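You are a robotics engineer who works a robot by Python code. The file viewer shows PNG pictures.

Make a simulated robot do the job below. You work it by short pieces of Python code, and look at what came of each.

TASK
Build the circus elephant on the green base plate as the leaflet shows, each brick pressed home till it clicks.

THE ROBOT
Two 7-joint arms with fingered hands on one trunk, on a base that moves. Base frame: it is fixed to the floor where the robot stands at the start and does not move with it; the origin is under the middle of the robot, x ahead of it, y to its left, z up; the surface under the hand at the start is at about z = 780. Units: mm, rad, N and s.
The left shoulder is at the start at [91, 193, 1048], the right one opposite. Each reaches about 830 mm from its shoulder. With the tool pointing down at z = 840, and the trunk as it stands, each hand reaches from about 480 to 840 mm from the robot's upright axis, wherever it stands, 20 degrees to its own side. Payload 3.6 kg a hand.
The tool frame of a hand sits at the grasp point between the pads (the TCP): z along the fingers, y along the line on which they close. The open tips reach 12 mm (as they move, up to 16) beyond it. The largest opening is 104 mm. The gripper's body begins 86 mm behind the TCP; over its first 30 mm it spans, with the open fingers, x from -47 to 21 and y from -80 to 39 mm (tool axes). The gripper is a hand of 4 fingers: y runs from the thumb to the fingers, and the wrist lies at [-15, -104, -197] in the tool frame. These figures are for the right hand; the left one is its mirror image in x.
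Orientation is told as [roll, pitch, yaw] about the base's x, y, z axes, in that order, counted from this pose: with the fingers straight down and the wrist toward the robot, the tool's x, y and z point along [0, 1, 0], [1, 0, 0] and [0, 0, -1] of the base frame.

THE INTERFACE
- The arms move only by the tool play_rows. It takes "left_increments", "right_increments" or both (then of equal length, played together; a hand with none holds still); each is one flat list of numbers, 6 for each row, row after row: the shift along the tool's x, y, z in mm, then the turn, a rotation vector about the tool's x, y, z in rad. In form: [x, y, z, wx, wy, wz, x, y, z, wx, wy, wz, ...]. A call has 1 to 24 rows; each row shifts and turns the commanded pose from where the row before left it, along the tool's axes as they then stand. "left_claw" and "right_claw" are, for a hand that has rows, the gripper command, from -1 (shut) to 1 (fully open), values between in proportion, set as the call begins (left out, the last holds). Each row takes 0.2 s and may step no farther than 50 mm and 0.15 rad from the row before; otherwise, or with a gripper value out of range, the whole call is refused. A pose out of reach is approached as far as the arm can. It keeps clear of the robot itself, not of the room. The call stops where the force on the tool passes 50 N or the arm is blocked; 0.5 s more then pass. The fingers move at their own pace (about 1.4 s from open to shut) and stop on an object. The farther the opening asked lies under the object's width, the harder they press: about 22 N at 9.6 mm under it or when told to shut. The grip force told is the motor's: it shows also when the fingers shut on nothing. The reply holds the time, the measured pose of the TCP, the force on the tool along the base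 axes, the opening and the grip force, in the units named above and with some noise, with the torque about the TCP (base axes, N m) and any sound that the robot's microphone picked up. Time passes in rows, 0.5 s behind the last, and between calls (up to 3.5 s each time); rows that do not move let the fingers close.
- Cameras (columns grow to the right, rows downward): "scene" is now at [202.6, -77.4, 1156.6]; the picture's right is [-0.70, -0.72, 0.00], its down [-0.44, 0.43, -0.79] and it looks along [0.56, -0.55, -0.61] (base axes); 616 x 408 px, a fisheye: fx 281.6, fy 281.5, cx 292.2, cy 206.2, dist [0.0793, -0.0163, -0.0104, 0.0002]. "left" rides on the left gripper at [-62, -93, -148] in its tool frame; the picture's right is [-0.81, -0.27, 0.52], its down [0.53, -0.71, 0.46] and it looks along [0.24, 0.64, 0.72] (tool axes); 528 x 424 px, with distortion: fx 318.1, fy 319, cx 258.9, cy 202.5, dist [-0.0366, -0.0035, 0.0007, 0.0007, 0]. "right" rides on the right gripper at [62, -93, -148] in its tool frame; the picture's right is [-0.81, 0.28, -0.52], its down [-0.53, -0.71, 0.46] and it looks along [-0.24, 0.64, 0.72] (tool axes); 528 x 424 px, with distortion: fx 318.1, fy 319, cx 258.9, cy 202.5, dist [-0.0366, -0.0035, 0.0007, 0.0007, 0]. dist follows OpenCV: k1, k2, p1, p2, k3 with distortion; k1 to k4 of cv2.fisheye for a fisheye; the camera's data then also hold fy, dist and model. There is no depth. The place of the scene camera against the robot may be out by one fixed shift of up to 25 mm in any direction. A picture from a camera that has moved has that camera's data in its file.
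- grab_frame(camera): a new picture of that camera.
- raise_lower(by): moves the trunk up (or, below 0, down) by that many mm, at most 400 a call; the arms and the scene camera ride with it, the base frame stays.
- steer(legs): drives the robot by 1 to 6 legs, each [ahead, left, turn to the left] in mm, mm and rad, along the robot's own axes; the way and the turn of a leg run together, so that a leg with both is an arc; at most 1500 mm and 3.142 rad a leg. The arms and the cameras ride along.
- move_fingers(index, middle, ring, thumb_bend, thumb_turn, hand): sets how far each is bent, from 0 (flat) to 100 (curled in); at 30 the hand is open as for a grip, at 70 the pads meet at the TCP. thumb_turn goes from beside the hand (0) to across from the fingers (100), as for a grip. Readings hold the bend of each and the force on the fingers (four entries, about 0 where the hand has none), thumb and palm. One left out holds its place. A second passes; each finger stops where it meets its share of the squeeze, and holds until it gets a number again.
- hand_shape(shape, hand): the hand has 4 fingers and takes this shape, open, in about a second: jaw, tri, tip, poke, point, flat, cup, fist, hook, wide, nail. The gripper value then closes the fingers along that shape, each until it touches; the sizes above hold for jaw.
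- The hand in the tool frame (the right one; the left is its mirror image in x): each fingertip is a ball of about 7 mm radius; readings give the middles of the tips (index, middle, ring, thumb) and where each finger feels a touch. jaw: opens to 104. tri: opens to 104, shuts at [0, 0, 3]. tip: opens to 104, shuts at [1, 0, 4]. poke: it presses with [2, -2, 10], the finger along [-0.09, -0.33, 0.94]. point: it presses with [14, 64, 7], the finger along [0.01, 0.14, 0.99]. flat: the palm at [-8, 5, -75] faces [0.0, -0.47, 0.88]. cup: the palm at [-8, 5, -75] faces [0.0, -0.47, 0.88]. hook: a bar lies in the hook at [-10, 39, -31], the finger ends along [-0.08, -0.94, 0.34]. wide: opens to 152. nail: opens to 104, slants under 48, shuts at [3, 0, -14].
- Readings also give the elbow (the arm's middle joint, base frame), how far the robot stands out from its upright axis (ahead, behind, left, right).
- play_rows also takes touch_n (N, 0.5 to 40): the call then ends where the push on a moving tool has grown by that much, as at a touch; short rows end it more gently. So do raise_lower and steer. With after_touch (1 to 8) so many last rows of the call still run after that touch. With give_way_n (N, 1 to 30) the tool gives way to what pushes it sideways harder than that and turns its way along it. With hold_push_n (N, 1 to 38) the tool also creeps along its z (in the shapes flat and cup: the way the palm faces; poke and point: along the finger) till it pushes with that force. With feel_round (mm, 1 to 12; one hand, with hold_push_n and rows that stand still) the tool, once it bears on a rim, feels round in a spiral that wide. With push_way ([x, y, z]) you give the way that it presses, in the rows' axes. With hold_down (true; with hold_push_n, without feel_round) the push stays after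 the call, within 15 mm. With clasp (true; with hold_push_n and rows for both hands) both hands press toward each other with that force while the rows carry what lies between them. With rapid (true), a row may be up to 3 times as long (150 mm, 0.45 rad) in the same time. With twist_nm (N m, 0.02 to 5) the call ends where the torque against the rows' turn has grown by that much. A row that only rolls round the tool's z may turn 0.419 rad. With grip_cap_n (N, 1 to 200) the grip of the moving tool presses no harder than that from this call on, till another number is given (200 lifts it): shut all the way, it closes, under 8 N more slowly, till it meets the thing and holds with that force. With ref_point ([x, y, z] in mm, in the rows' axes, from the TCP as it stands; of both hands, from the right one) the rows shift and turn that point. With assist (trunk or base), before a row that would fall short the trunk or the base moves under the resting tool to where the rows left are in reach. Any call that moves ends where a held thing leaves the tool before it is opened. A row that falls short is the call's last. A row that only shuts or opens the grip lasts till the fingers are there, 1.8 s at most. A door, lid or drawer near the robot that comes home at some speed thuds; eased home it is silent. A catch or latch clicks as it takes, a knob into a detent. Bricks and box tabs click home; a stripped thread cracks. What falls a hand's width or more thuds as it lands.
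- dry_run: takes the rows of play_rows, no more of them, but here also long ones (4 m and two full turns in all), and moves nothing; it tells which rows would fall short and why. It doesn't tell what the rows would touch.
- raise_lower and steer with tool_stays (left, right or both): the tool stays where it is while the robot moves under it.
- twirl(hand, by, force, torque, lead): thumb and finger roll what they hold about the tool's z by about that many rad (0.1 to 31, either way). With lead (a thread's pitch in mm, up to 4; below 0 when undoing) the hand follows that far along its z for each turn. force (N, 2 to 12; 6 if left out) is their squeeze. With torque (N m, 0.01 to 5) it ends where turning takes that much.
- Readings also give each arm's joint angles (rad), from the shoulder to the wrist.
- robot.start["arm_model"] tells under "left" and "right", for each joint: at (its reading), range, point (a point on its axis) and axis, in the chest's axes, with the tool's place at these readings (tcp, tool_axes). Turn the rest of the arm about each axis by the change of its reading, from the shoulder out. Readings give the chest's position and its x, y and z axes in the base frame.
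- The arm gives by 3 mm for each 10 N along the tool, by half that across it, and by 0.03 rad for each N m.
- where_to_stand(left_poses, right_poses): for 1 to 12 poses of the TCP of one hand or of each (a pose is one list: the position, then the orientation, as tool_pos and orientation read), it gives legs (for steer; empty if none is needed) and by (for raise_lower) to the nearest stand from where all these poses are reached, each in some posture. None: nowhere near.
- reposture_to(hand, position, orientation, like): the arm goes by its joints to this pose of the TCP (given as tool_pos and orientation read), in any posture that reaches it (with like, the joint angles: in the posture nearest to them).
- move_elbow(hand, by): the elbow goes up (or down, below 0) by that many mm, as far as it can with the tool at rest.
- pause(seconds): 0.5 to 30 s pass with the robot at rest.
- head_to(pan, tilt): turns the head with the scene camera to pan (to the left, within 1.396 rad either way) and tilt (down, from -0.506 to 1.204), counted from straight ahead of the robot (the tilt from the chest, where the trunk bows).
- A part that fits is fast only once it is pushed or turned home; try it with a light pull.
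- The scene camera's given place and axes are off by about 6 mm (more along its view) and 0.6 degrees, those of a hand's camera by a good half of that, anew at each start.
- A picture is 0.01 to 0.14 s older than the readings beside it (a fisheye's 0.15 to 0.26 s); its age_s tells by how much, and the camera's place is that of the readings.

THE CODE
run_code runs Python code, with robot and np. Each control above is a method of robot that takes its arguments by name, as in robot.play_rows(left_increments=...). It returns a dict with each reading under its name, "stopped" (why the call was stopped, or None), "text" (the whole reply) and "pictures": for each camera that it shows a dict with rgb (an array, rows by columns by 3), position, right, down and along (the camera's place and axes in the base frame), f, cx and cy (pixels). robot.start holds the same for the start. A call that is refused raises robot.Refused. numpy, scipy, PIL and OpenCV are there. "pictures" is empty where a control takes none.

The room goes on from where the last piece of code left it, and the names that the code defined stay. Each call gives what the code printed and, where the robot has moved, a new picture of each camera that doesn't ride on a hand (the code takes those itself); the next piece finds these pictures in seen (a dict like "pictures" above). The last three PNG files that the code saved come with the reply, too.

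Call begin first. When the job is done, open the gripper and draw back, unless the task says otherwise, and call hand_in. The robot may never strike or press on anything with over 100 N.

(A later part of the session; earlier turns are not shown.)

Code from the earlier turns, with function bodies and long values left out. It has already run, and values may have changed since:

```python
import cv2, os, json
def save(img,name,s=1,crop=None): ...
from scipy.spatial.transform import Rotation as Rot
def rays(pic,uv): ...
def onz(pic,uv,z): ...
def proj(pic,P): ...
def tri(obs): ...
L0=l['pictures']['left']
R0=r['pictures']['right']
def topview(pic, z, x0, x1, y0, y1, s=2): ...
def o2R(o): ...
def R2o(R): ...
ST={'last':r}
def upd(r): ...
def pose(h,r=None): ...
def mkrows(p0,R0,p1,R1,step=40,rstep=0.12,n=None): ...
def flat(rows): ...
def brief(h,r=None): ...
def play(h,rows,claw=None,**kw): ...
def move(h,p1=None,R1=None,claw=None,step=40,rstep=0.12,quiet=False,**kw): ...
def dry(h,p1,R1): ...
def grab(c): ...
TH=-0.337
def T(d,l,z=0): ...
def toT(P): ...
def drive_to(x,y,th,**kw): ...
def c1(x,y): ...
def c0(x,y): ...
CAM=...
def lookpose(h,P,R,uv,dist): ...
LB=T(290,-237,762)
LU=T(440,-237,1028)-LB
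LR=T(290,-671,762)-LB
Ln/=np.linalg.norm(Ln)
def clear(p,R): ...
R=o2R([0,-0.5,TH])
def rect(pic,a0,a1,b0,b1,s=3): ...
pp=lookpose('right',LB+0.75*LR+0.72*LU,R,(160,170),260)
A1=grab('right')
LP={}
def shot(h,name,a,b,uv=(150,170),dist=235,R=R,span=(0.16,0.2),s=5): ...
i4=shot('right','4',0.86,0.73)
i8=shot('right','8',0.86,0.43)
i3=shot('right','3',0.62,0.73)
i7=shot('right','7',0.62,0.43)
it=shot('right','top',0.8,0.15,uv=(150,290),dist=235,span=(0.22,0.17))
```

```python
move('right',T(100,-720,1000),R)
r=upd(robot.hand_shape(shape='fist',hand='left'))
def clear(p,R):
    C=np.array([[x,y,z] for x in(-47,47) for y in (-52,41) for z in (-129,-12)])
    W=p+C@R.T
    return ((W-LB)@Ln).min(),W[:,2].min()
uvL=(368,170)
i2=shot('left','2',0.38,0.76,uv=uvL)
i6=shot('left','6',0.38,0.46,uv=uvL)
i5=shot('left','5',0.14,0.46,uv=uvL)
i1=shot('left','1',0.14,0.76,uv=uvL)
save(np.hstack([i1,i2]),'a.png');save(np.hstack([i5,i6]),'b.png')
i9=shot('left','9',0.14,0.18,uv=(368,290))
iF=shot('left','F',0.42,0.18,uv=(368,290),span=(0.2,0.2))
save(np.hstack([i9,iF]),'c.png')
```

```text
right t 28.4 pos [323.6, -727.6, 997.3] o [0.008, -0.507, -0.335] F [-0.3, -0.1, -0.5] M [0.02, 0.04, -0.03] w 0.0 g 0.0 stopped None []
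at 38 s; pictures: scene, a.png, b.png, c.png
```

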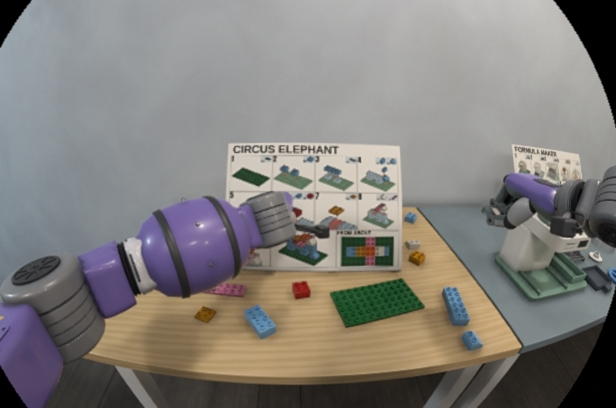

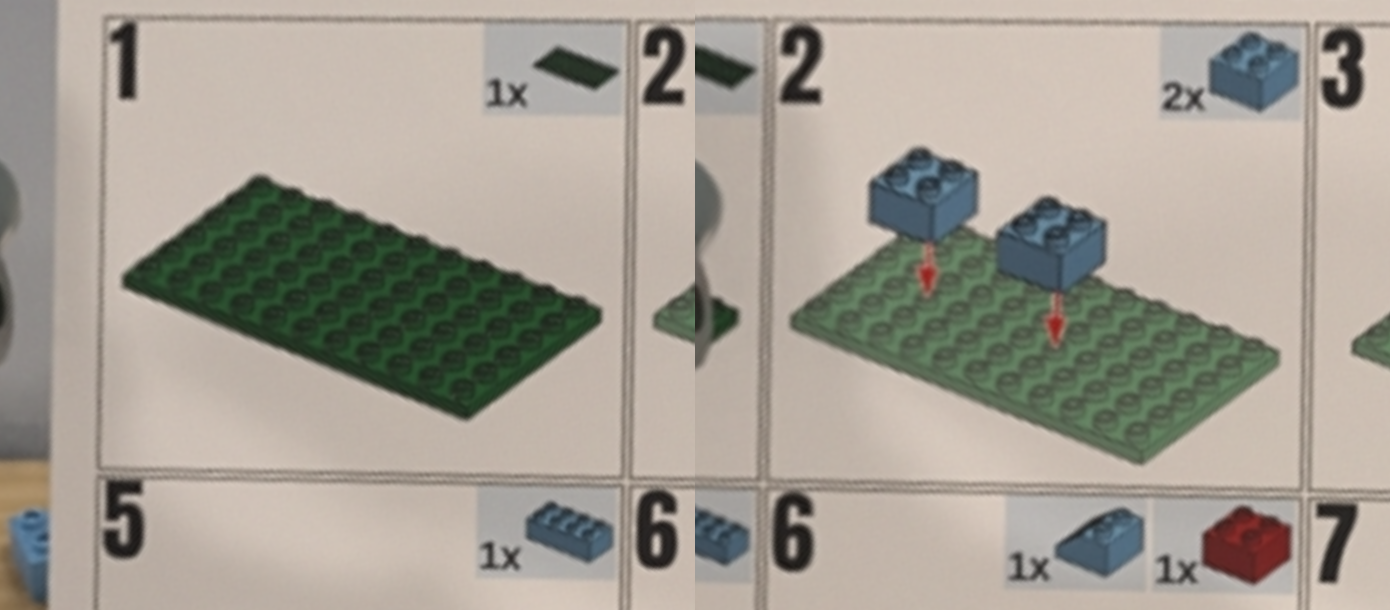

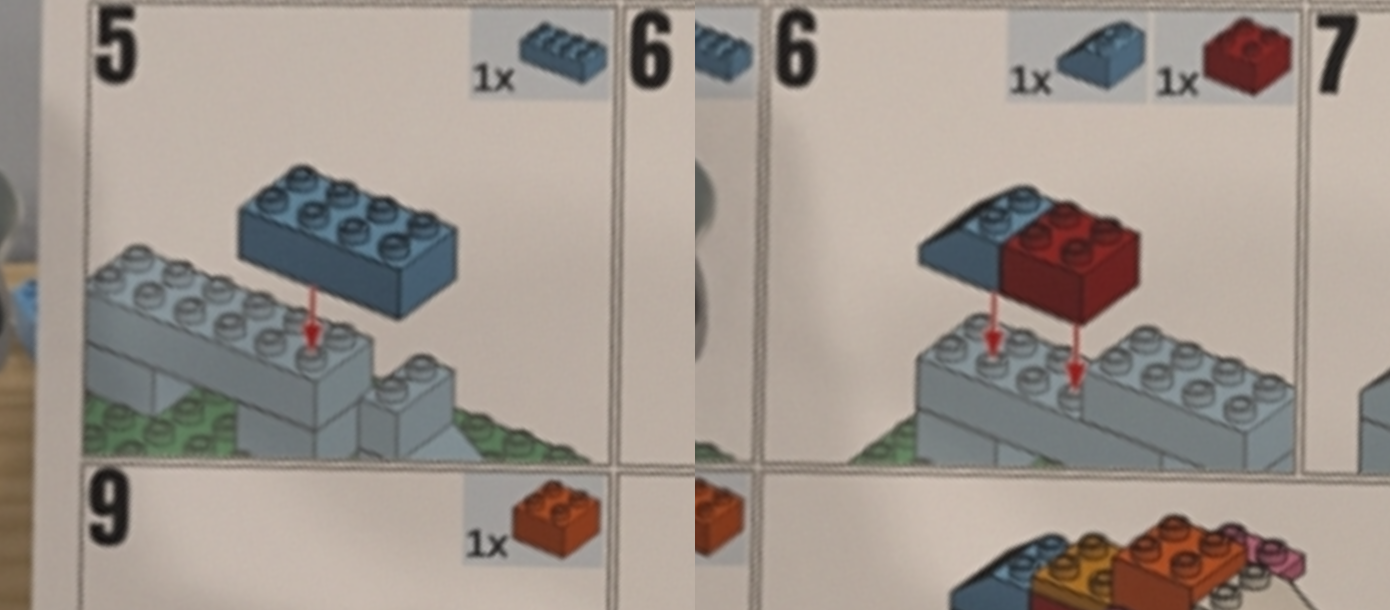

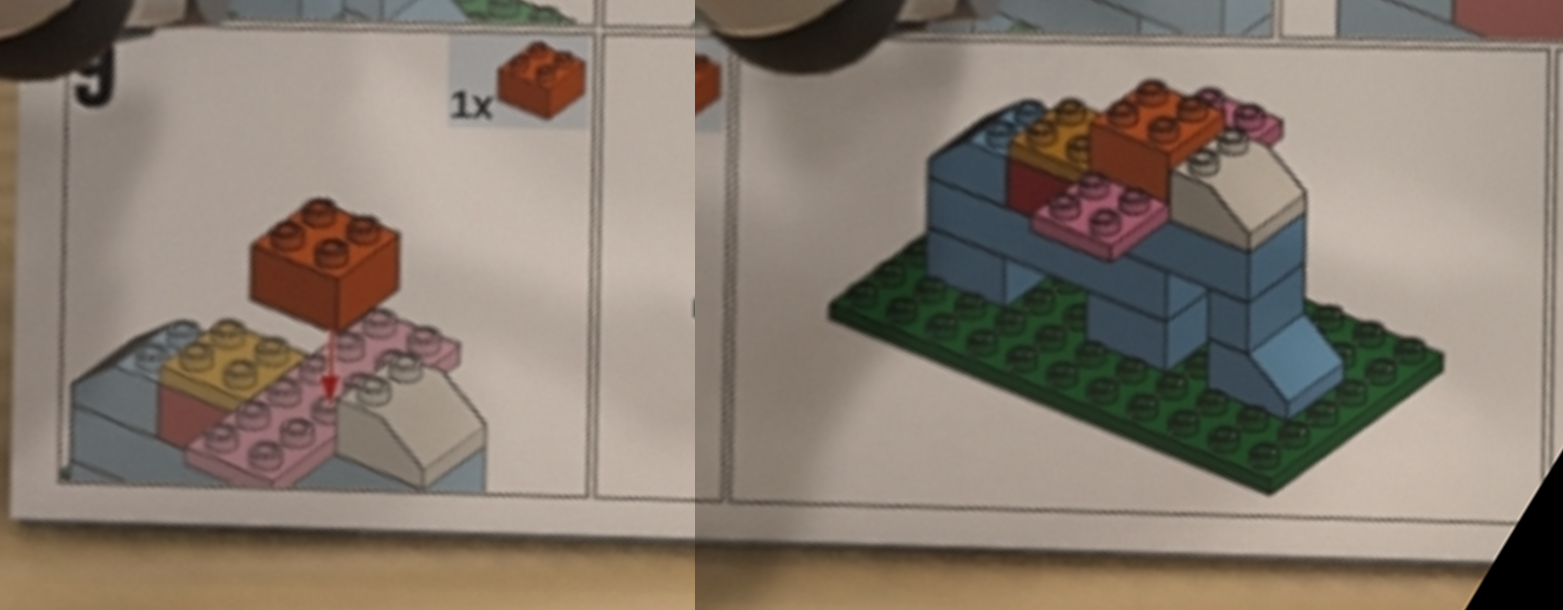

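```python
move('left',T(100,-150,980),R)
r=upd(robot.raise_lower(by=240)); print(r['text'])
r=upd(robot.head_to(pan=0,tilt=0.75))
S2=grab('scene'); print(S2['position'],toT(S2['position']))
save(S2['rgb'],'a.png',3,(120,30,540,330))
```

```text
left t 40.2 pos [513.1, -190.8, 978.2] o [-0.008, -0.501, -0.336] F [0.0, -0.8, -0.3] M [-0.02, -0.01, -0.03] w 0.0 g 0.0 stopped None []
clock: 43.7
left_tool_pos: [512.1, -188.6, 1215.8]
left_orientation: [-0.01, -0.501, -0.337]
left_wrist_force: [0.5, -0.4, 0.2]
left_moment: [0.01, 0.0, 0.0]
left_width: 0.0
left_finger_force: 0.1
left_shape: fist
left_bend: [100.0, 100.0, 100.0, 86.0, 85.0]
left_finger forces: [0.1, 0.1, 0.0, 0.1, 0.1, 0.0]
left_fingertips: [[-5.2, -5.0, -58.7], [8.4, -7.4, -56.5], [25.4, -9.4, -62.3], [-20.1, 18.4, -20.7]]
left_joint angles: [1.264, 0.984, -0.757, 1.963, 0.628, -1.18, 0.81]
left_elbow: [216.0, 116.6, 1221.7]
right_tool_pos: [322.3, -728.0, 1237.1]
right_orientation: [0.009, -0.506, -0.335]
right_wrist_force: [-0.1, -0.9, 0.4]
right_moment: [0.03, 0.0, -0.05]
right_width: 0.0
right_finger_force: 0.0
right_shape: fist
right_bend: [100.0, 100.0, 100.0, 85.0, 84.0]
right_finger forces: [0.0, 0.0, 0.1, 0.0, 0.0, 0.0]
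right_fingertips: [[6.5, -4.7, -57.9], [-10.1, -6.7, -57.9], [-24.9, -10.0, -62.4], [20.0, 17.6, -19.8]]
right_joint angles: [-0.438, 2.04, 0.614, 1.871, 0.833, -0.565, 1.244]
right_elbow: [-143.7, -718.1, 1404.0]
trunk travel left (down, up): [-516.0, 20.0]
robot x, y, heading: [-118.0, -234.3, -0.34]
stands out: [597.0, 260.0, 519.0, 540.0]
chest position: [-116.7, -233.9, 1298.8]
chest axes: [[0.9237, -0.3228, -0.2062], [0.33, 0.944, 0.0001], [0.1947, -0.0681, 0.9785]]
head pan, tilt: [0.0, 0.45]
[   6.9 -276.9 1400.9] [-347.29 -400.25 1400.9 ]
at 45 s; pictures: scene, a.png
```

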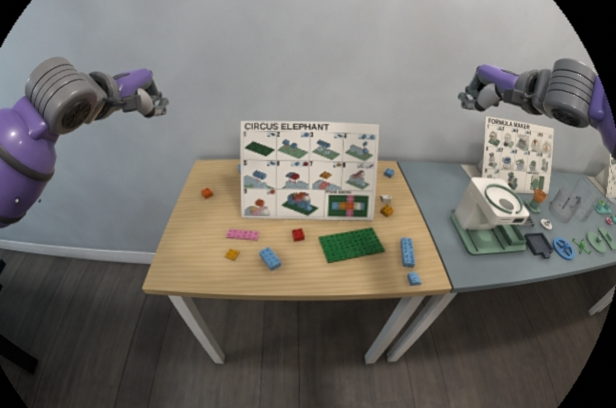

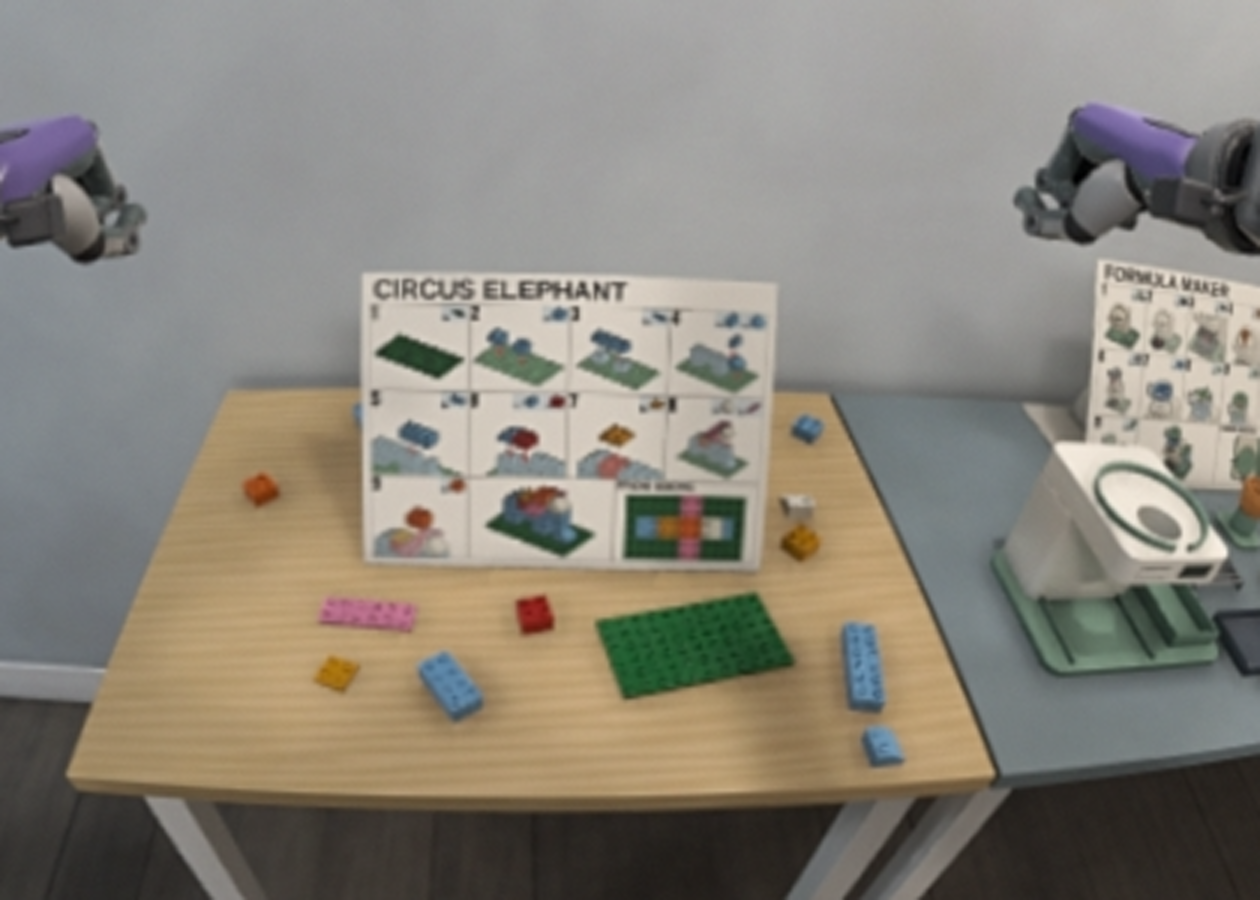

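```python
P=T(-400,-400); drive_to(P[0],P[1],TH)
Rl=o2R([0,0,TH-0.9]); pp=T(400,-150,1130)
dry('left',pp,Rl)
Rl2=o2R([0,0,TH-0.6]); pp2=T(380,-150,1120)
dry('left',pp2,Rl2)
```

```text
[-43.9, -253.4, -0.335] None
left hand would fall short: row 4, 5, 6 (row 4: the arm is stretched; short by 8.0 mm and 0.035 rad; no clear posture reaches the last pose from here; it does with the base 200.0 mm ahead and 0.0 to the left; with assist the robot looks for a place from which the rows are in reach)
left fingertips at the last pose, as now bent (base frame): [[788.0, -285.0, 1189.0], [801.0, -278.0, 1188.0], [815.0, -271.0, 1194.0], [781.0, -311.0, 1151.0]]
left hand would fall short: row 5, 6 (row 5: the arm is stretched; short by 23.0 mm and 0.087 rad; no clear posture reaches the last pose from here; it does with the base 200.0 mm ahead and 0.0 to the left; with assist the robot looks for a place from which the rows are in reach)
left fingertips at the last pose, as now bent (base frame): [[768.0, -280.0, 1179.0], [779.0, -270.0, 1178.0], [790.0, -259.0, 1184.0], [770.0, -307.0, 1141.0]]
at 46 s; pictures: scene
```

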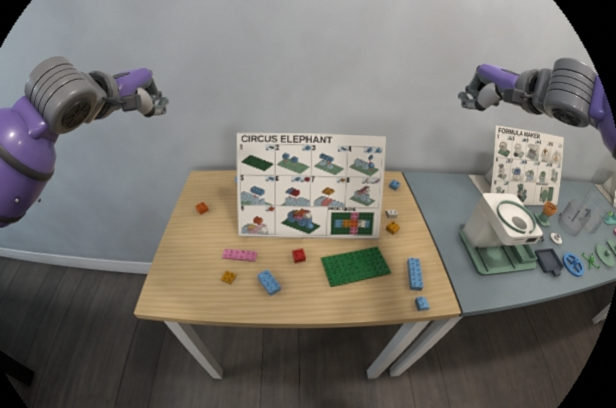

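```python
from scipy.optimize import least_squares
AM=robot.start['arm_model']
def fk(h,q,full=False):
    m=AM[h]; Rr=np.eye(3); t=np.zeros(3); pts=[]
    for i in range(7):
        a=np.array(m['axis'][i]);a/=np.linalg.norm(a);pt=np.array(m['point'][i])
        pts.append(Rr@pt+t)
        Ri=Rot.from_rotvec(a*(q[i]-m['at'][i])).as_matrix()
        t=t+Rr@(pt-Ri@pt); Rr=Rr@Ri
    p=Rr@np.array(m['tcp'])+t; R=Rr@np.array(m['tool_axes']).T
    return (p,R,np.array(pts)) if full else (p,R)
def chest(r=None):
    r=r or ST['last']; return np.array(r['chest position']),np.array(r['chest axes']).T
r=ST['last']
for h in('left','right'):
    c,C=chest(); p_,R_=fk(h,r[h+'_joint angles']); print(c+C@p_,r[h+'_tool_pos'],R2o(C@R_),r[h+'_orientation'])
r=upd(robot.head_to(pan=0,tilt=1.2))
```

```text
[ 588.62 -215.3  1215.8 ] [587.9, -214.7, 1216.4] [-0.01 -0.5  -0.34] [-0.01, -0.501, -0.34]
[ 397.98 -753.23 1237.67] [397.3, -753.7, 1237.5] [ 0.01 -0.5  -0.34] [0.008, -0.504, -0.337]
at 48 s; pictures: scene
```

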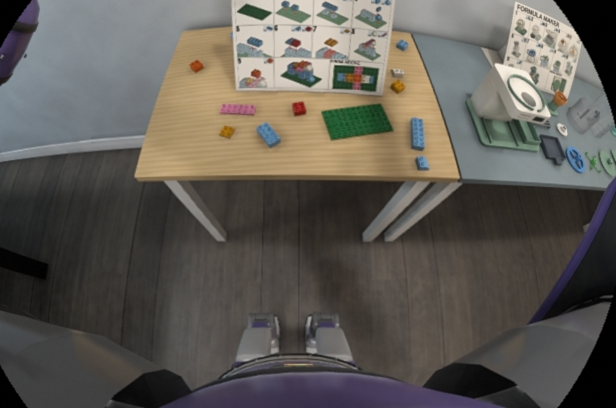

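```python
S3=seen['scene']
for n,uv in dict(darkleg=(46,273),wall1=(0,162),wall2=(140,148),legL=(222,240),legR=(368,240),footL=(262,314),footR=(322,314)).items(): print(n,toT(onz(S3,[uv],0)[0]))
r=upd(robot.head_to(pan=1.2,tilt=0.7)); S4=grab('scene')
save(S4['rgb'],'a.png',2)
```

```text
darkleg [-206.31 1081.72    0.  ]
wall1 [ 624.41 2057.93    0.  ]
wall2 [615.12 551.02   0.  ]
legL [ 41.43 -44.43   0.  ]
legR [  40.78 -783.08    0.  ]
footL [-317.16 -257.61    0.  ]
footR [-317.19 -538.51    0.  ]
at 49 s; pictures: scene, a.png
```

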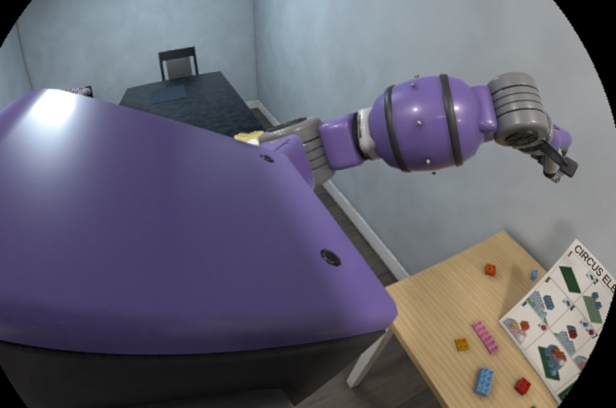

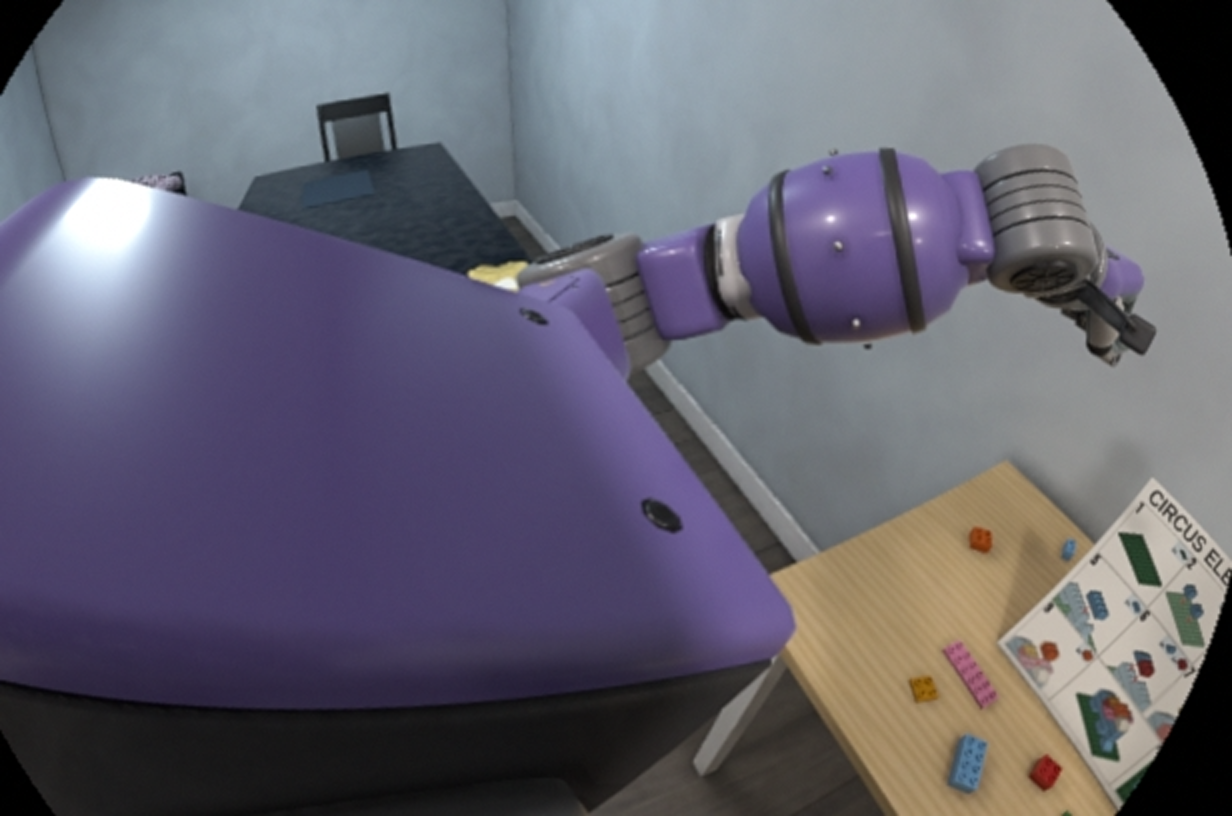

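```python
P=T(-400,330); drive_to(P[0],P[1],TH-0.8)
r=upd(robot.head_to(pan=0,tilt=0.6))
print(r['stands out'])
```

```text
[199.7, 410.1, -1.158] None
[597.0, 260.0, 519.0, 540.0]
at 60 s; pictures: scene
```

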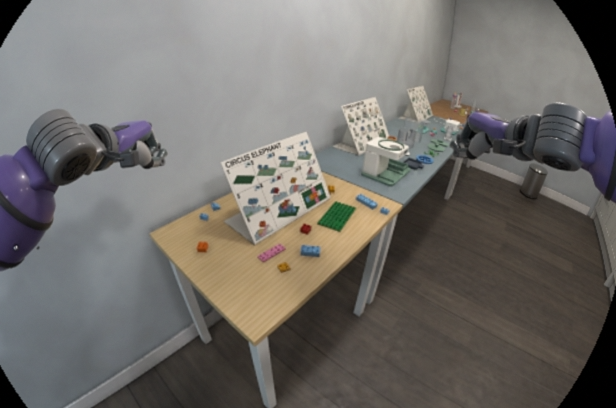

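```python
P=T(-400,400); drive_to(P[0],P[1],TH-np.pi/2)
P=T(10,400); drive_to(P[0],P[1],TH-np.pi/2)
r=upd(robot.head_to(pan=0.35,tilt=0.55))
S5=grab('scene'); L5=grab('left')
save(S5['rgb'],'a.png',3,(130,90,480,330)); save(L5['rgb'],'b.png',2)
```

```text
[221.8, 493.4, -1.902] None
[607.0, 362.9, -1.91] None
at 69 s; pictures: scene, a.png, b.png
```

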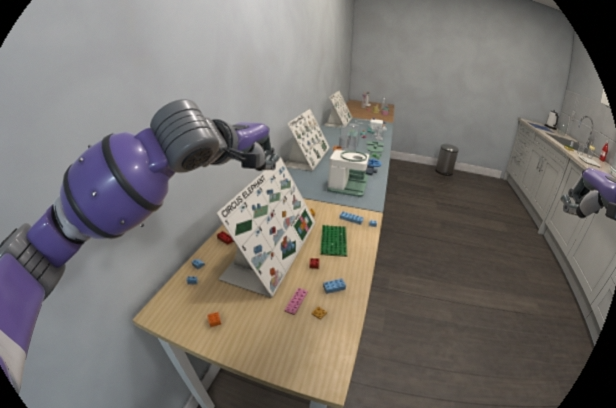

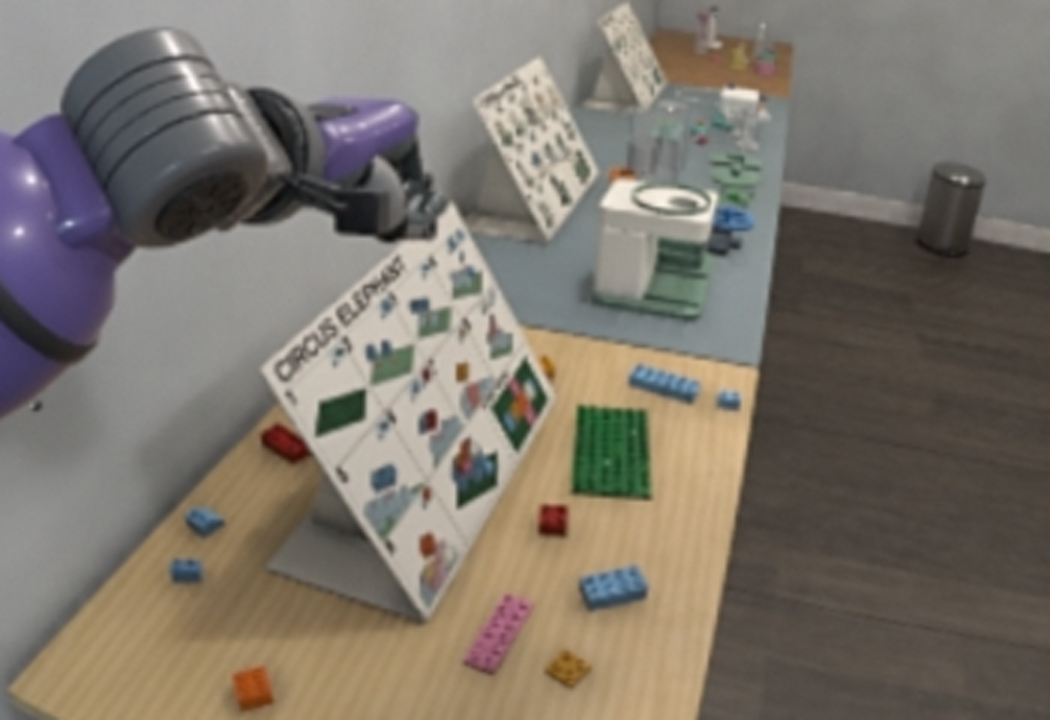

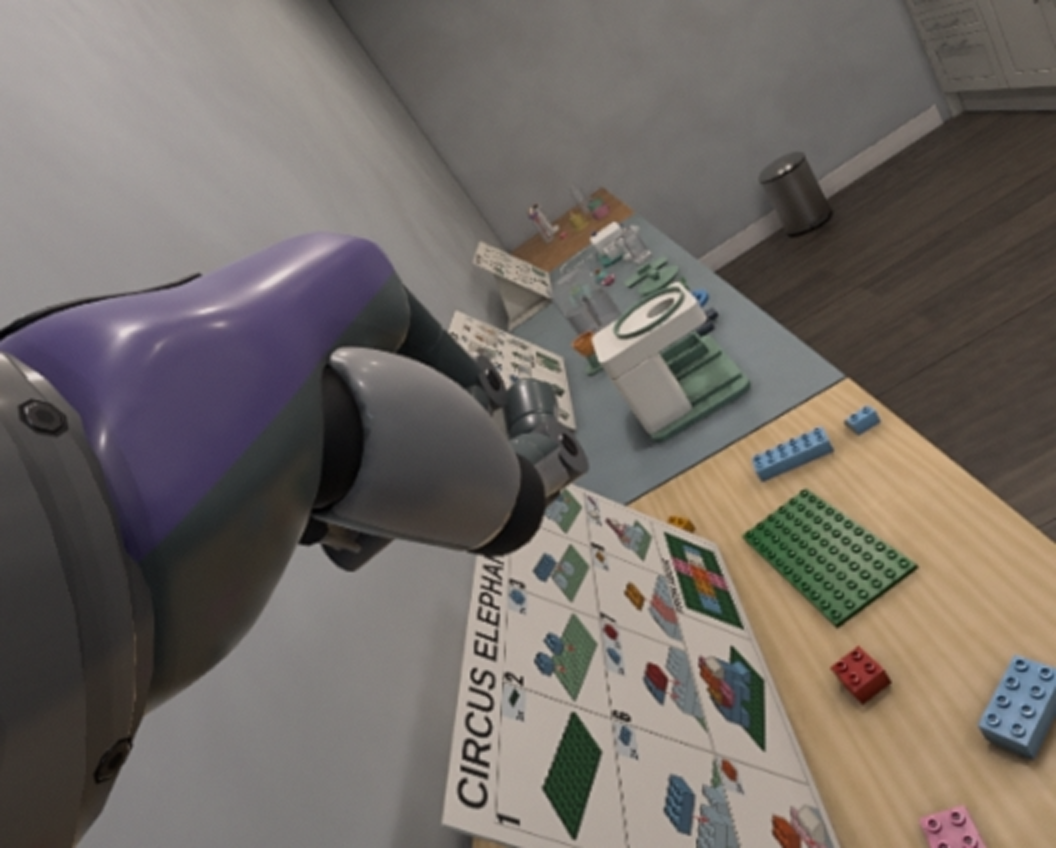

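```python
def ik(h,p,R,q0,cC=None,w=0.0,qref=None):
    c,C=cC or chest()
    pl=C.T@(np.array(p)-c); Rl=C.T@R
    rg=np.array(AM[h]['range']); lo=rg[:,0]+0.03; hi=rg[:,1]-0.03
    q0=np.clip(q0,lo+1e-3,hi-1e-3); qref=q0 if qref is None else qref
    def f(q):
        a,B=fk(h,q)
        return np.r_[a-pl,200*Rot.from_matrix(B@Rl.T).as_rotvec(),w*(q-qref)]
    s=least_squares(f,q0,bounds=(lo,hi),max_nfev=60)
    return s.x,np.linalg.norm(s.fun[:6])
def armpts(h,q,cC=None):
    c,C=cC or chest(); p,R,pts=fk(h,q,True)
    return c+pts@C.T,c+C@p,C@R
def iks(h,p,R,cC=None,n=25,seed=0):
    rg=np.array(AM[h]['range']); g=np.random.default_rng(seed); out=[]
    for i in range(n):
        q,e=ik(h,p,R,g.uniform(rg[:,0],rg[:,1]),cC)
        if e<1: out.append(q)
    return out
r=ST['last']
print(np.array([toT(x) for x in armpts('left',r['left_joint angles'])[0]]),toT(r['left_elbow']),toT(r['left_tool_pos']))
for n,uv in dict(b12=(191.5,280.5),slope=(198,264),red=(224,237),orange=(214,319),standc=(220,280),tFL=(133,320),tNL=(345,405),BL=(272,296)).items(): print(n,toT(onz(S5,[uv],775 if n in('b12','slope','red','orange') else 762)[0]))
import time
t=time.time()
for yaw,pitch,pp in [(0.2,-0.6,T(520,-100,1180)),(0.0,-0.6,T(520,-100,1180))]:
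    Rr=o2R([0,0,TH-np.pi/2+yaw])@Rot.from_rotvec([pitch,0,0]).as_matrix()
    print(R2o(Rr))
    for q in iks('left',pp,Rr,n=8):
        A=armpts('left',q)[0]; print(q,toT(A[3]),toT(A[5]))
print(time.time()-t)
```

```text
[[ 133.08  380.31 1294.87]
 [ 201.08  380.11 1294.87]
 [ 278.88  334.74 1269.37]
 [ 449.31  203.96 1220.22]
 [ 405.44  125.82 1256.42]
 [ 273.72    7.83 1340.48]
 [ 273.11  -42.3  1317.94]] [ 447.93  203.14 1218.8 ] [ 256.24 -178.83 1217.4 ]
b12 [ 554.58 -189.01  775.  ]
slope [ 579.85 -262.41  775.  ]
red [ 573.86 -426.1   775.  ]
orange [407.25 -90.47 775.  ]
standc [ 478.06 -237.69  762.  ]
tFL [635.82  14.69 762.  ]
tNL [ 14.01  13.92 762.  ]
BL [ 295.66 -238.46  762.  ]
[ 0.   -0.6  -1.71]
[ 0.29  0.96  0.47  1.85 -2.33  0.96 -2.97] [ 464.08  339.37 1129.38] [ 495.44   96.6  1283.78]
[ 2.29  0.07  2.06  1.85 -0.65 -1.29 -2.11] [ 248.34  103.43 1434.26] [ 495.45   96.61 1283.76]
[ 0.58  0.61  0.6   1.85 -2.46  1.25  2.96] [ 394.14  268.88 1074.49] [ 495.44   96.6  1283.79]
[ 0.57  0.62  0.59  1.85 -2.46  1.25  2.97] [ 395.03  269.79 1074.81] [ 495.44   96.6  1283.79]
[-0.67  1.43  0.92  1.85 -2.38  0.53 -2.36] [ 513.21  385.   1267.2 ] [ 495.45   96.61 1283.76]
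[ 0.12  1.14  0.45  1.85 -2.3   0.8  -2.78] [ 489.58  364.13 1173.52] [ 495.44   96.6  1283.77]
[ 1.54  1.69 -1.39  1.85 -2.47  0.44 -2.16] [ 514.37  384.84 1301.76] [ 495.45   96.61 1283.76]
[ 0.   -0.6  -1.91]
[ 1.2   0.19  1.1   1.71 -2.83  1.75  2.11] [ 283.75  119.39 1141.88] [ 535.01   97.56 1283.81]
[ 2.34  0.22  2.09  1.71 -0.85 -1.39 -2.18] [ 293.19  118.81 1441.34] [ 535.01   97.57 1283.76]
[ 0.5   0.78  0.58  1.71 -2.12  1.16  2.82] [ 430.63  294.67 1099.37] [ 535.     97.56 1283.79]
[ 0.64  1.78 -0.66  1.71 -1.57  0.08 -2.97] [ 509.81  378.51 1348.7 ] [ 534.83   97.58 1283.76]
1.1898219585418701
at 69 s; pictures: none, as the robot has not moved
```

```python
P=T(-50,400); drive_to(P[0],P[1],TH-np.pi/2)
Rr=o2R([0,-0.6,TH-np.pi/2+0.25]); pp=T(510,-130,1180)
dry('left',pp,Rr)
p0,_=pose('left')
move('left',(p0+pp)/2,Rr); print(toT(ST['last']['left_elbow']))
if toT(ST['last']['left_elbow'])[0]<470:
    move('left',pp,Rr); print(toT(ST['last']['left_elbow']))
L6=grab('left'); save(L6['rgb'],'b.png',2)
```

```text
[552.3, 379.7, -1.913] None
every row is in reach
left fingertips at the last pose, as now bent (base frame): [[903.0, -269.0, 1225.0], [917.0, -269.0, 1223.0], [934.0, -265.0, 1227.0], [885.0, -307.0, 1207.0]]
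left t 71.4 pos [750.2, -278.2, 1201.0] o [-0.002, -0.6, -1.661] F [-0.2, -0.1, -0.5] M [0.0, 0.0, 0.02] w 0.0 g 0.1 stopped None []
[ 439.13  296.9  1245.5 ]
left t 72.6 pos [905.7, -303.8, 1178.9] o [-0.002, -0.6, -1.656] F [-0.6, -0.7, -0.1] M [-0.02, -0.01, -0.02] w 0.0 g 0.1 stopped None []
[ 455.75  353.48 1303.  ]
at 73 s; pictures: scene, b.png
```

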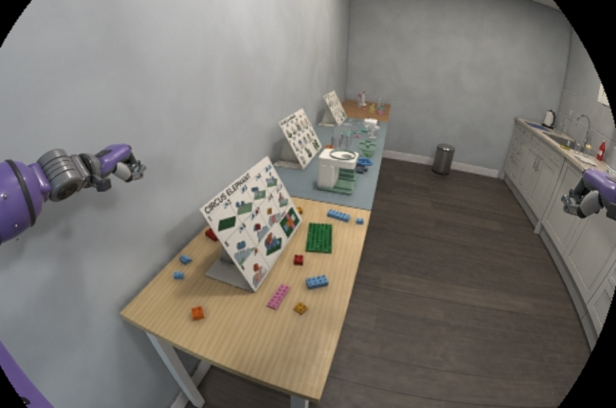

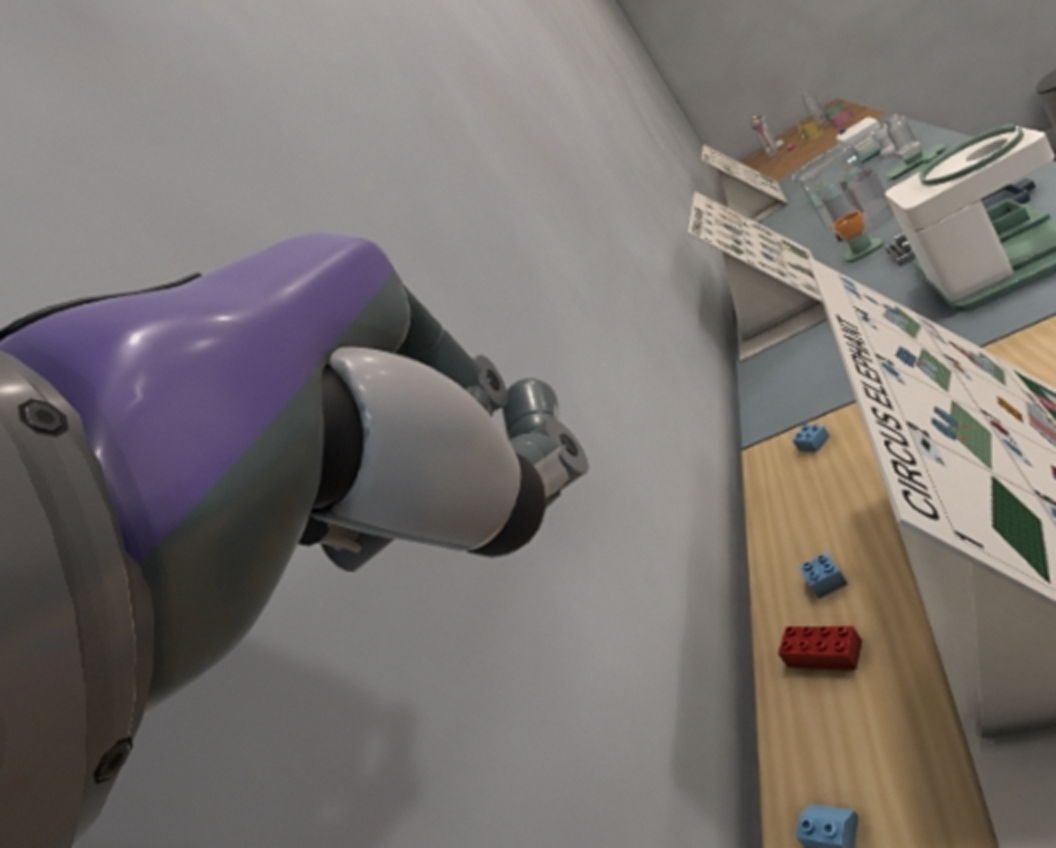

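```python
for n,uv in dict(b22far=(405.5,218),b22=(411,286),red=(410,321),slope=(413,412)).items(): print(n,toT(onz(L6,[uv],785)[0]))
for n,uv in dict(tFR=(371,225),edge=(381,423),stand=(498,423)).items(): print(n,toT(onz(L6,[uv],765)[0]))
Rr=o2R([0,-0.15,TH-np.pi/2+0.25]); pp=T(510,-130,1100)
move('left',pp,Rr); print(toT(ST['last']['left_elbow']))
L7=grab('left'); save(L7['rgb'],'b.png',2)
```

```text
b22far [ 524.18 -797.63  785.  ]
b22 [ 545.99 -537.83  785.  ]
red [ 559.89 -450.1   785.  ]
slope [ 576.5  -286.54  785.  ]
tFR [ 632.02 -874.39  765.  ]
edge [ 634.38 -289.3   765.  ]
stand [ 478.01 -269.53  765.  ]
left t 73.9 pos [905.1, -305.5, 1099.0] o [0.001, -0.148, -1.659] F [-0.4, -0.2, 0.3] M [0.0, -0.02, -0.02] w 0.0 g 0.0 stopped None []
[ 438.45  283.1  1245.7 ]
at 74 s; pictures: scene, b.png
```

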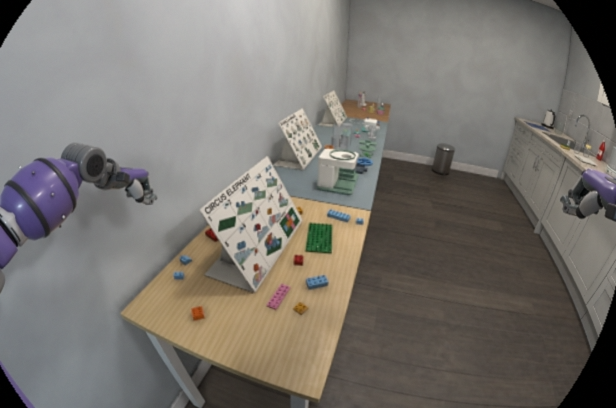

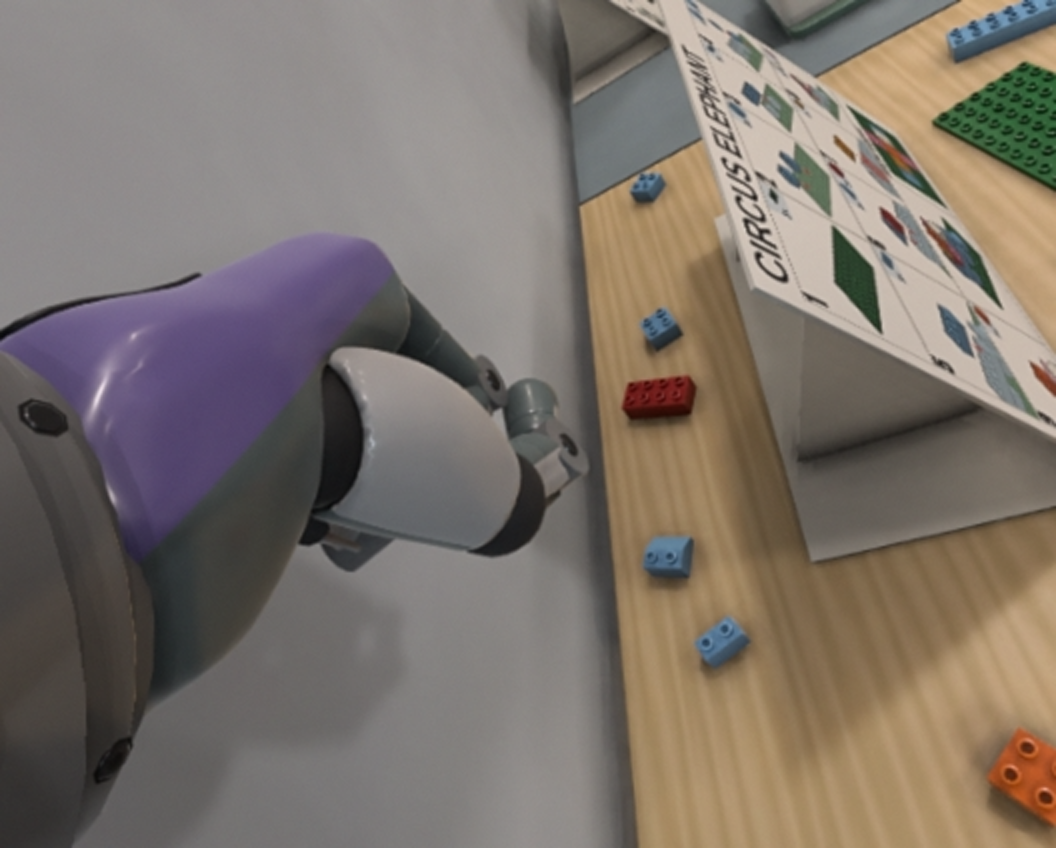

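```python
def show(n,obs):
    X,e=tri(obs); print(n,toT(X),e); return X
show('b22',[(L6,(411,284)),(L7,(329.5,161))])
show('b22far',[(L6,(405.5,216)),(L7,(324,91)),(A1,(260,306))])
show('red',[(L6,(410,319)),(L7,(329.5,195))])
show('slope stud',[(L6,(404,412)),(L7,(326,277.5))])
show('leaf TL',[(L6,(450.5,261)),(L7,(376,143.5)),(L5,(221.5,412)),(R0,(325,40))])
show('leaf TR',[(L6,(407,130)),(L5,(285,241))])
show('table FR',[(L6,(371,225)),(L7,(290,102.5))])
show('plate corner',[(L5,(372,269)),(L7,(467,61))])
show('plate corner2',[(L5,(402,244.5)),(L7,(511.5,31.5))])
show('orange',[(L0,(362,93)),(R0,(197,83))])
show('leafBL',[(L0,(479,116)),(R0,(206,159))])
show('FL',[(L0,(301,51)),(R0,(226,42))])
show('pinkcorner',[(L0,(468,174)),(R0,(161.5,159.5))])
```

```text
b22 [ 518.   -429.71  879.62] [0.5, 0.5]
b22far [ 517.3  -765.41  805.68] [2.7, 2.5, 0.1]
red [ 529.41 -361.15  877.65] [0.1, 0.1]
slope stud [ 563.08 -244.75  852.17] [0.2, 0.2]
leaf TL [ 430.96 -243.89 1042.93] [1.8, 2.2, 3.6, 2.6]
leaf TR [ 385.84 -641.65 1010.81] [46.2, 46.2]
table FR [ 545.07 -527.88  953.37] [0.1, 0.1]
plate corner [ 234.47 -659.32  773.94] [1.8, 1.8]
plate corner2 [ 143.83 -680.56  776.82] [2.4, 2.4]
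orange [377.8  -99.65 814.4 ] [1.8, 1.8]
leafBL [ 290.49 -236.3   772.82] [2.2, 2.2]
FL [622.72   5.96 780.35] [1.5, 1.5]
pinkcorner [ 202.73 -195.67  780.17] [1.3, 1.3]
at 74 s; pictures: none, as the robot has not moved
```

```python
for n,uv in dict(base_rl=(406,280),base_rr=(358,109),sup_b=(400,230),sup_f=(490,205)).items(): print(n,toT(onz(L7,[uv],779)[0]))
move('left',T(250,-130,1200),o2R([0,-0.4,TH-np.pi/2]))
P=T(-420,400); drive_to(P[0],P[1],TH)
P=T(-420,-480); drive_to(P[0],P[1],TH)
r=upd(robot.head_to(pan=0,tilt=0.6))
```

```text
base_rl [ 473.2  -247.69  779.  ]
base_rr [ 458.61 -665.69  779.  ]
sup_b [ 459.33 -329.04  779.  ]
sup_f [ 335.78 -322.63  779.  ]
left t 75.8 pos [659.2, -222.8, 1200.5] o [0.001, -0.405, -1.902] F [1.2, 0.2, 0.2] M [0.0, 0.04, 0.0] w 0.0 g 0.0 stopped None []
[204.1, 506.4, -0.32] None
[-96.7, -343.0, -0.343] None
at 93 s; pictures: scene
```

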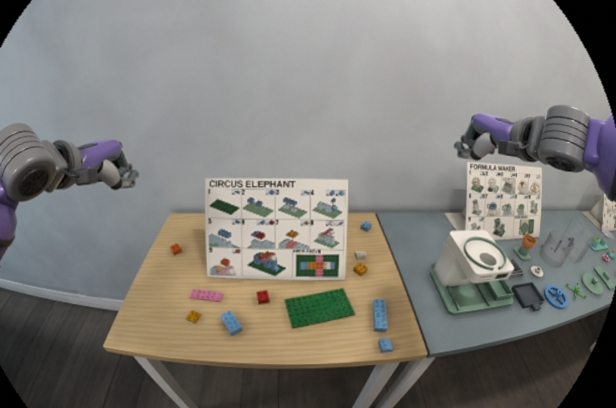

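```python
r=upd(robot.raise_lower(by=-180)); print(r['chest position'],r['chest axes'],r['stands out'],toT(r['right_tool_pos']),toT(r['left_tool_pos']))
move('left',T(50,-200,1000),o2R([0,-0.2,TH]))
PC=T(165,-580,783)
Rr=o2R([0,0,TH]); pp=lookpose('right',PC,Rr,(140,220),330); print(toT(pp))
move('right',pp,Rr); print(ST['last']['right_joint angles'],toT(ST['last']['right_elbow']))
B0=grab('right'); save(B0['rgb'],'a.png',2)
```

```text
[-39.1, -362.0, 1114.4] [[0.7944, -0.2858, -0.536], [0.3386, 0.9409, 0.0], [0.5043, -0.1815, 0.8442]] [595.0, 277.0, 558.0, 563.0] [ 147.35 -821.59 1059.7 ] [ 107.48 -198.21 1022.  ]
left t 96.8 pos [448.3, -219.8, 999.0] o [0.003, -0.202, -0.339] F [0.0, 0.6, 0.0] M [-0.01, 0.02, 0.02] w 0.0 g 0.1 stopped None []
[ 103.93 -652.46  926.64]
right t 99.1 pos [346.8, -665.4, 928.3] o [-0.002, 0.005, -0.342] F [0.0, -0.2, 0.3] M [-0.01, 0.0, -0.02] w 0.0 g 0.1 stopped None []
[-0.286, 2.412, 0.754, 2.107, 1.175, -0.897, 1.489] [-152.23 -885.02 1251.5 ]
at 99 s; pictures: scene, a.png
```

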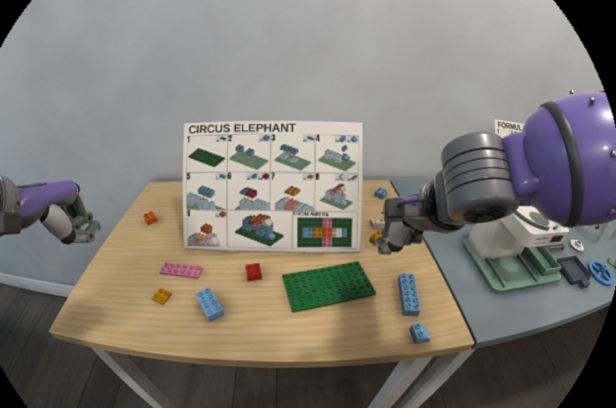

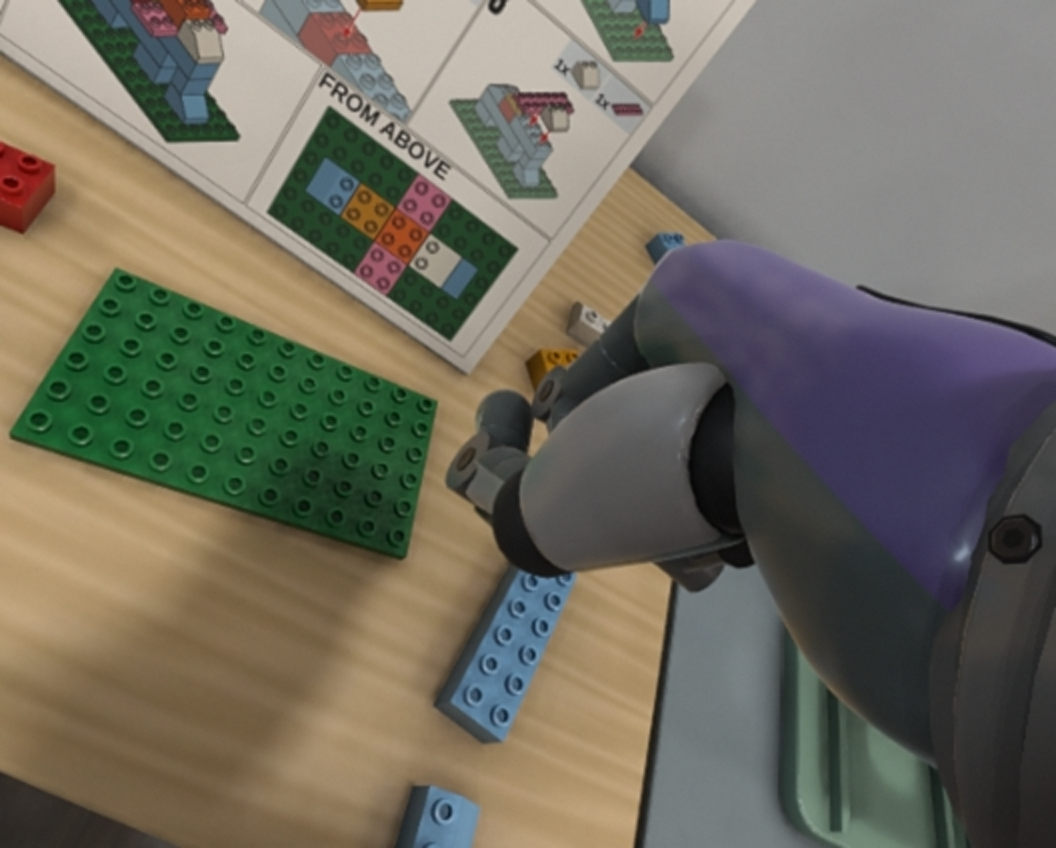

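```python
for i in range(4):
    r=upd(robot.pause(seconds=0.5)); g=grab('right')
    p_,R_=pose('right')
    print(r['right_tool_pos'],r['right_orientation'],g['position'],R_.T@(g['position']-p_),g['along']*1000,r['robot x, y, heading'])
def snap(h):
    r=upd(robot.pause(seconds=0.5)); g=dict(grab(h)); g['r']=r; g['h']=h
    return g
CV={'right':[],'left':[]}
views=[([0,0,0],(140,220),330),([0,0,0],(150,260),270),([0,0,0.5],(140,220),290),([0,0,-0.4],(130,220),290),([0.25,0,0.2],(150,150),290),([-0.25,0.1,0.2],(150,300),290),([0,-0.35,0.25],(150,300),290),([0,0.25,0.25],(170,110),300)]
for o,uv,dist in views:
    Rr=o2R([o[0],o[1],TH+o[2]]); pp=lookpose('right',PC,Rr,uv,dist)
    c=clear(pp,Rr); print(toT(pp),c)
    if c[0]<50 or c[1]<840: continue
    move('right',pp,Rr,quiet=True); g=snap('right'); CV['right'].append(g)
    print('  err',pose('right')[0]-pp)
ims=[g['rgb'] for g in CV['right']]
while len(ims)<9: ims.append(ims[0]*0)
save(np.vstack([np.hstack(ims[i:i+3]) for i in (0,3,6)]),'a.png')
```

```text
[346.8, -665.4, 928.1] [-0.002, 0.005, -0.342] [ 282.7 -574.7 1075.8] [  63.66  -91.54 -147.37] [ 520.6 -446.9 -727.5] [-96.8, -343.0, -0.343]
[346.8, -665.4, 928.1] [-0.002, 0.005, -0.342] [ 282.7 -574.7 1075.8] [  63.66  -91.54 -147.37] [ 520.6 -446.9 -727.4] [-96.8, -343.0, -0.343]
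[346.8, -665.4, 928.1] [-0.002, 0.005, -0.342] [ 282.7 -574.7 1075.8] [  63.66  -91.54 -147.37] [ 520.7 -446.9 -727.4] [-96.8, -343.0, -0.343]
[346.8, -665.4, 928.1] [-0.002, 0.005, -0.342] [ 282.7 -574.7 1075.8] [  63.66  -91.54 -147.37] [ 520.7 -446.9 -727.4] [-96.8, -343.0, -0.343]
[ 103.93 -652.46  926.64] (np.float64(213.1283217455748), np.float64(938.6375754462293))
  err [ 1.66  0.22 -1.34]
[ 152.71 -627.27  883.19] (np.float64(149.29668020287664), np.float64(895.185723085277))
  err [-0.61 -1.12 -0.59]
[ 161.92 -662.8   891.29] (np.float64(129.9923842359407), np.float64(903.2875663012318))
  err [0.74 2.46 0.31]
[  99.12 -636.79  892.94] (np.float64(187.6446452515586), np.float64(904.9446836004798))
  err [ 0.02 -0.16  0.16]
[ 101.54 -707.07  833.35] (np.float64(155.80296176269053), np.float64(833.3447148134951))
[ 183.36 -572.95  911.75] (np.float64(131.62709189968695), np.float64(907.6552916959618))
  err [-37.6  -14.65  -4.85]
[ 135.91 -617.37  904.33] (np.float64(177.41290819949478), np.float64(897.7707453506011))
  err [-0.53  0.48 -0.93]
[  89.01 -703.93  868.71] (np.float64(182.05476973187575), np.float64(870.1926363331169))
  err [ 0.76  0.36 -0.01]
at 115 s; pictures: scene, a.png
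```

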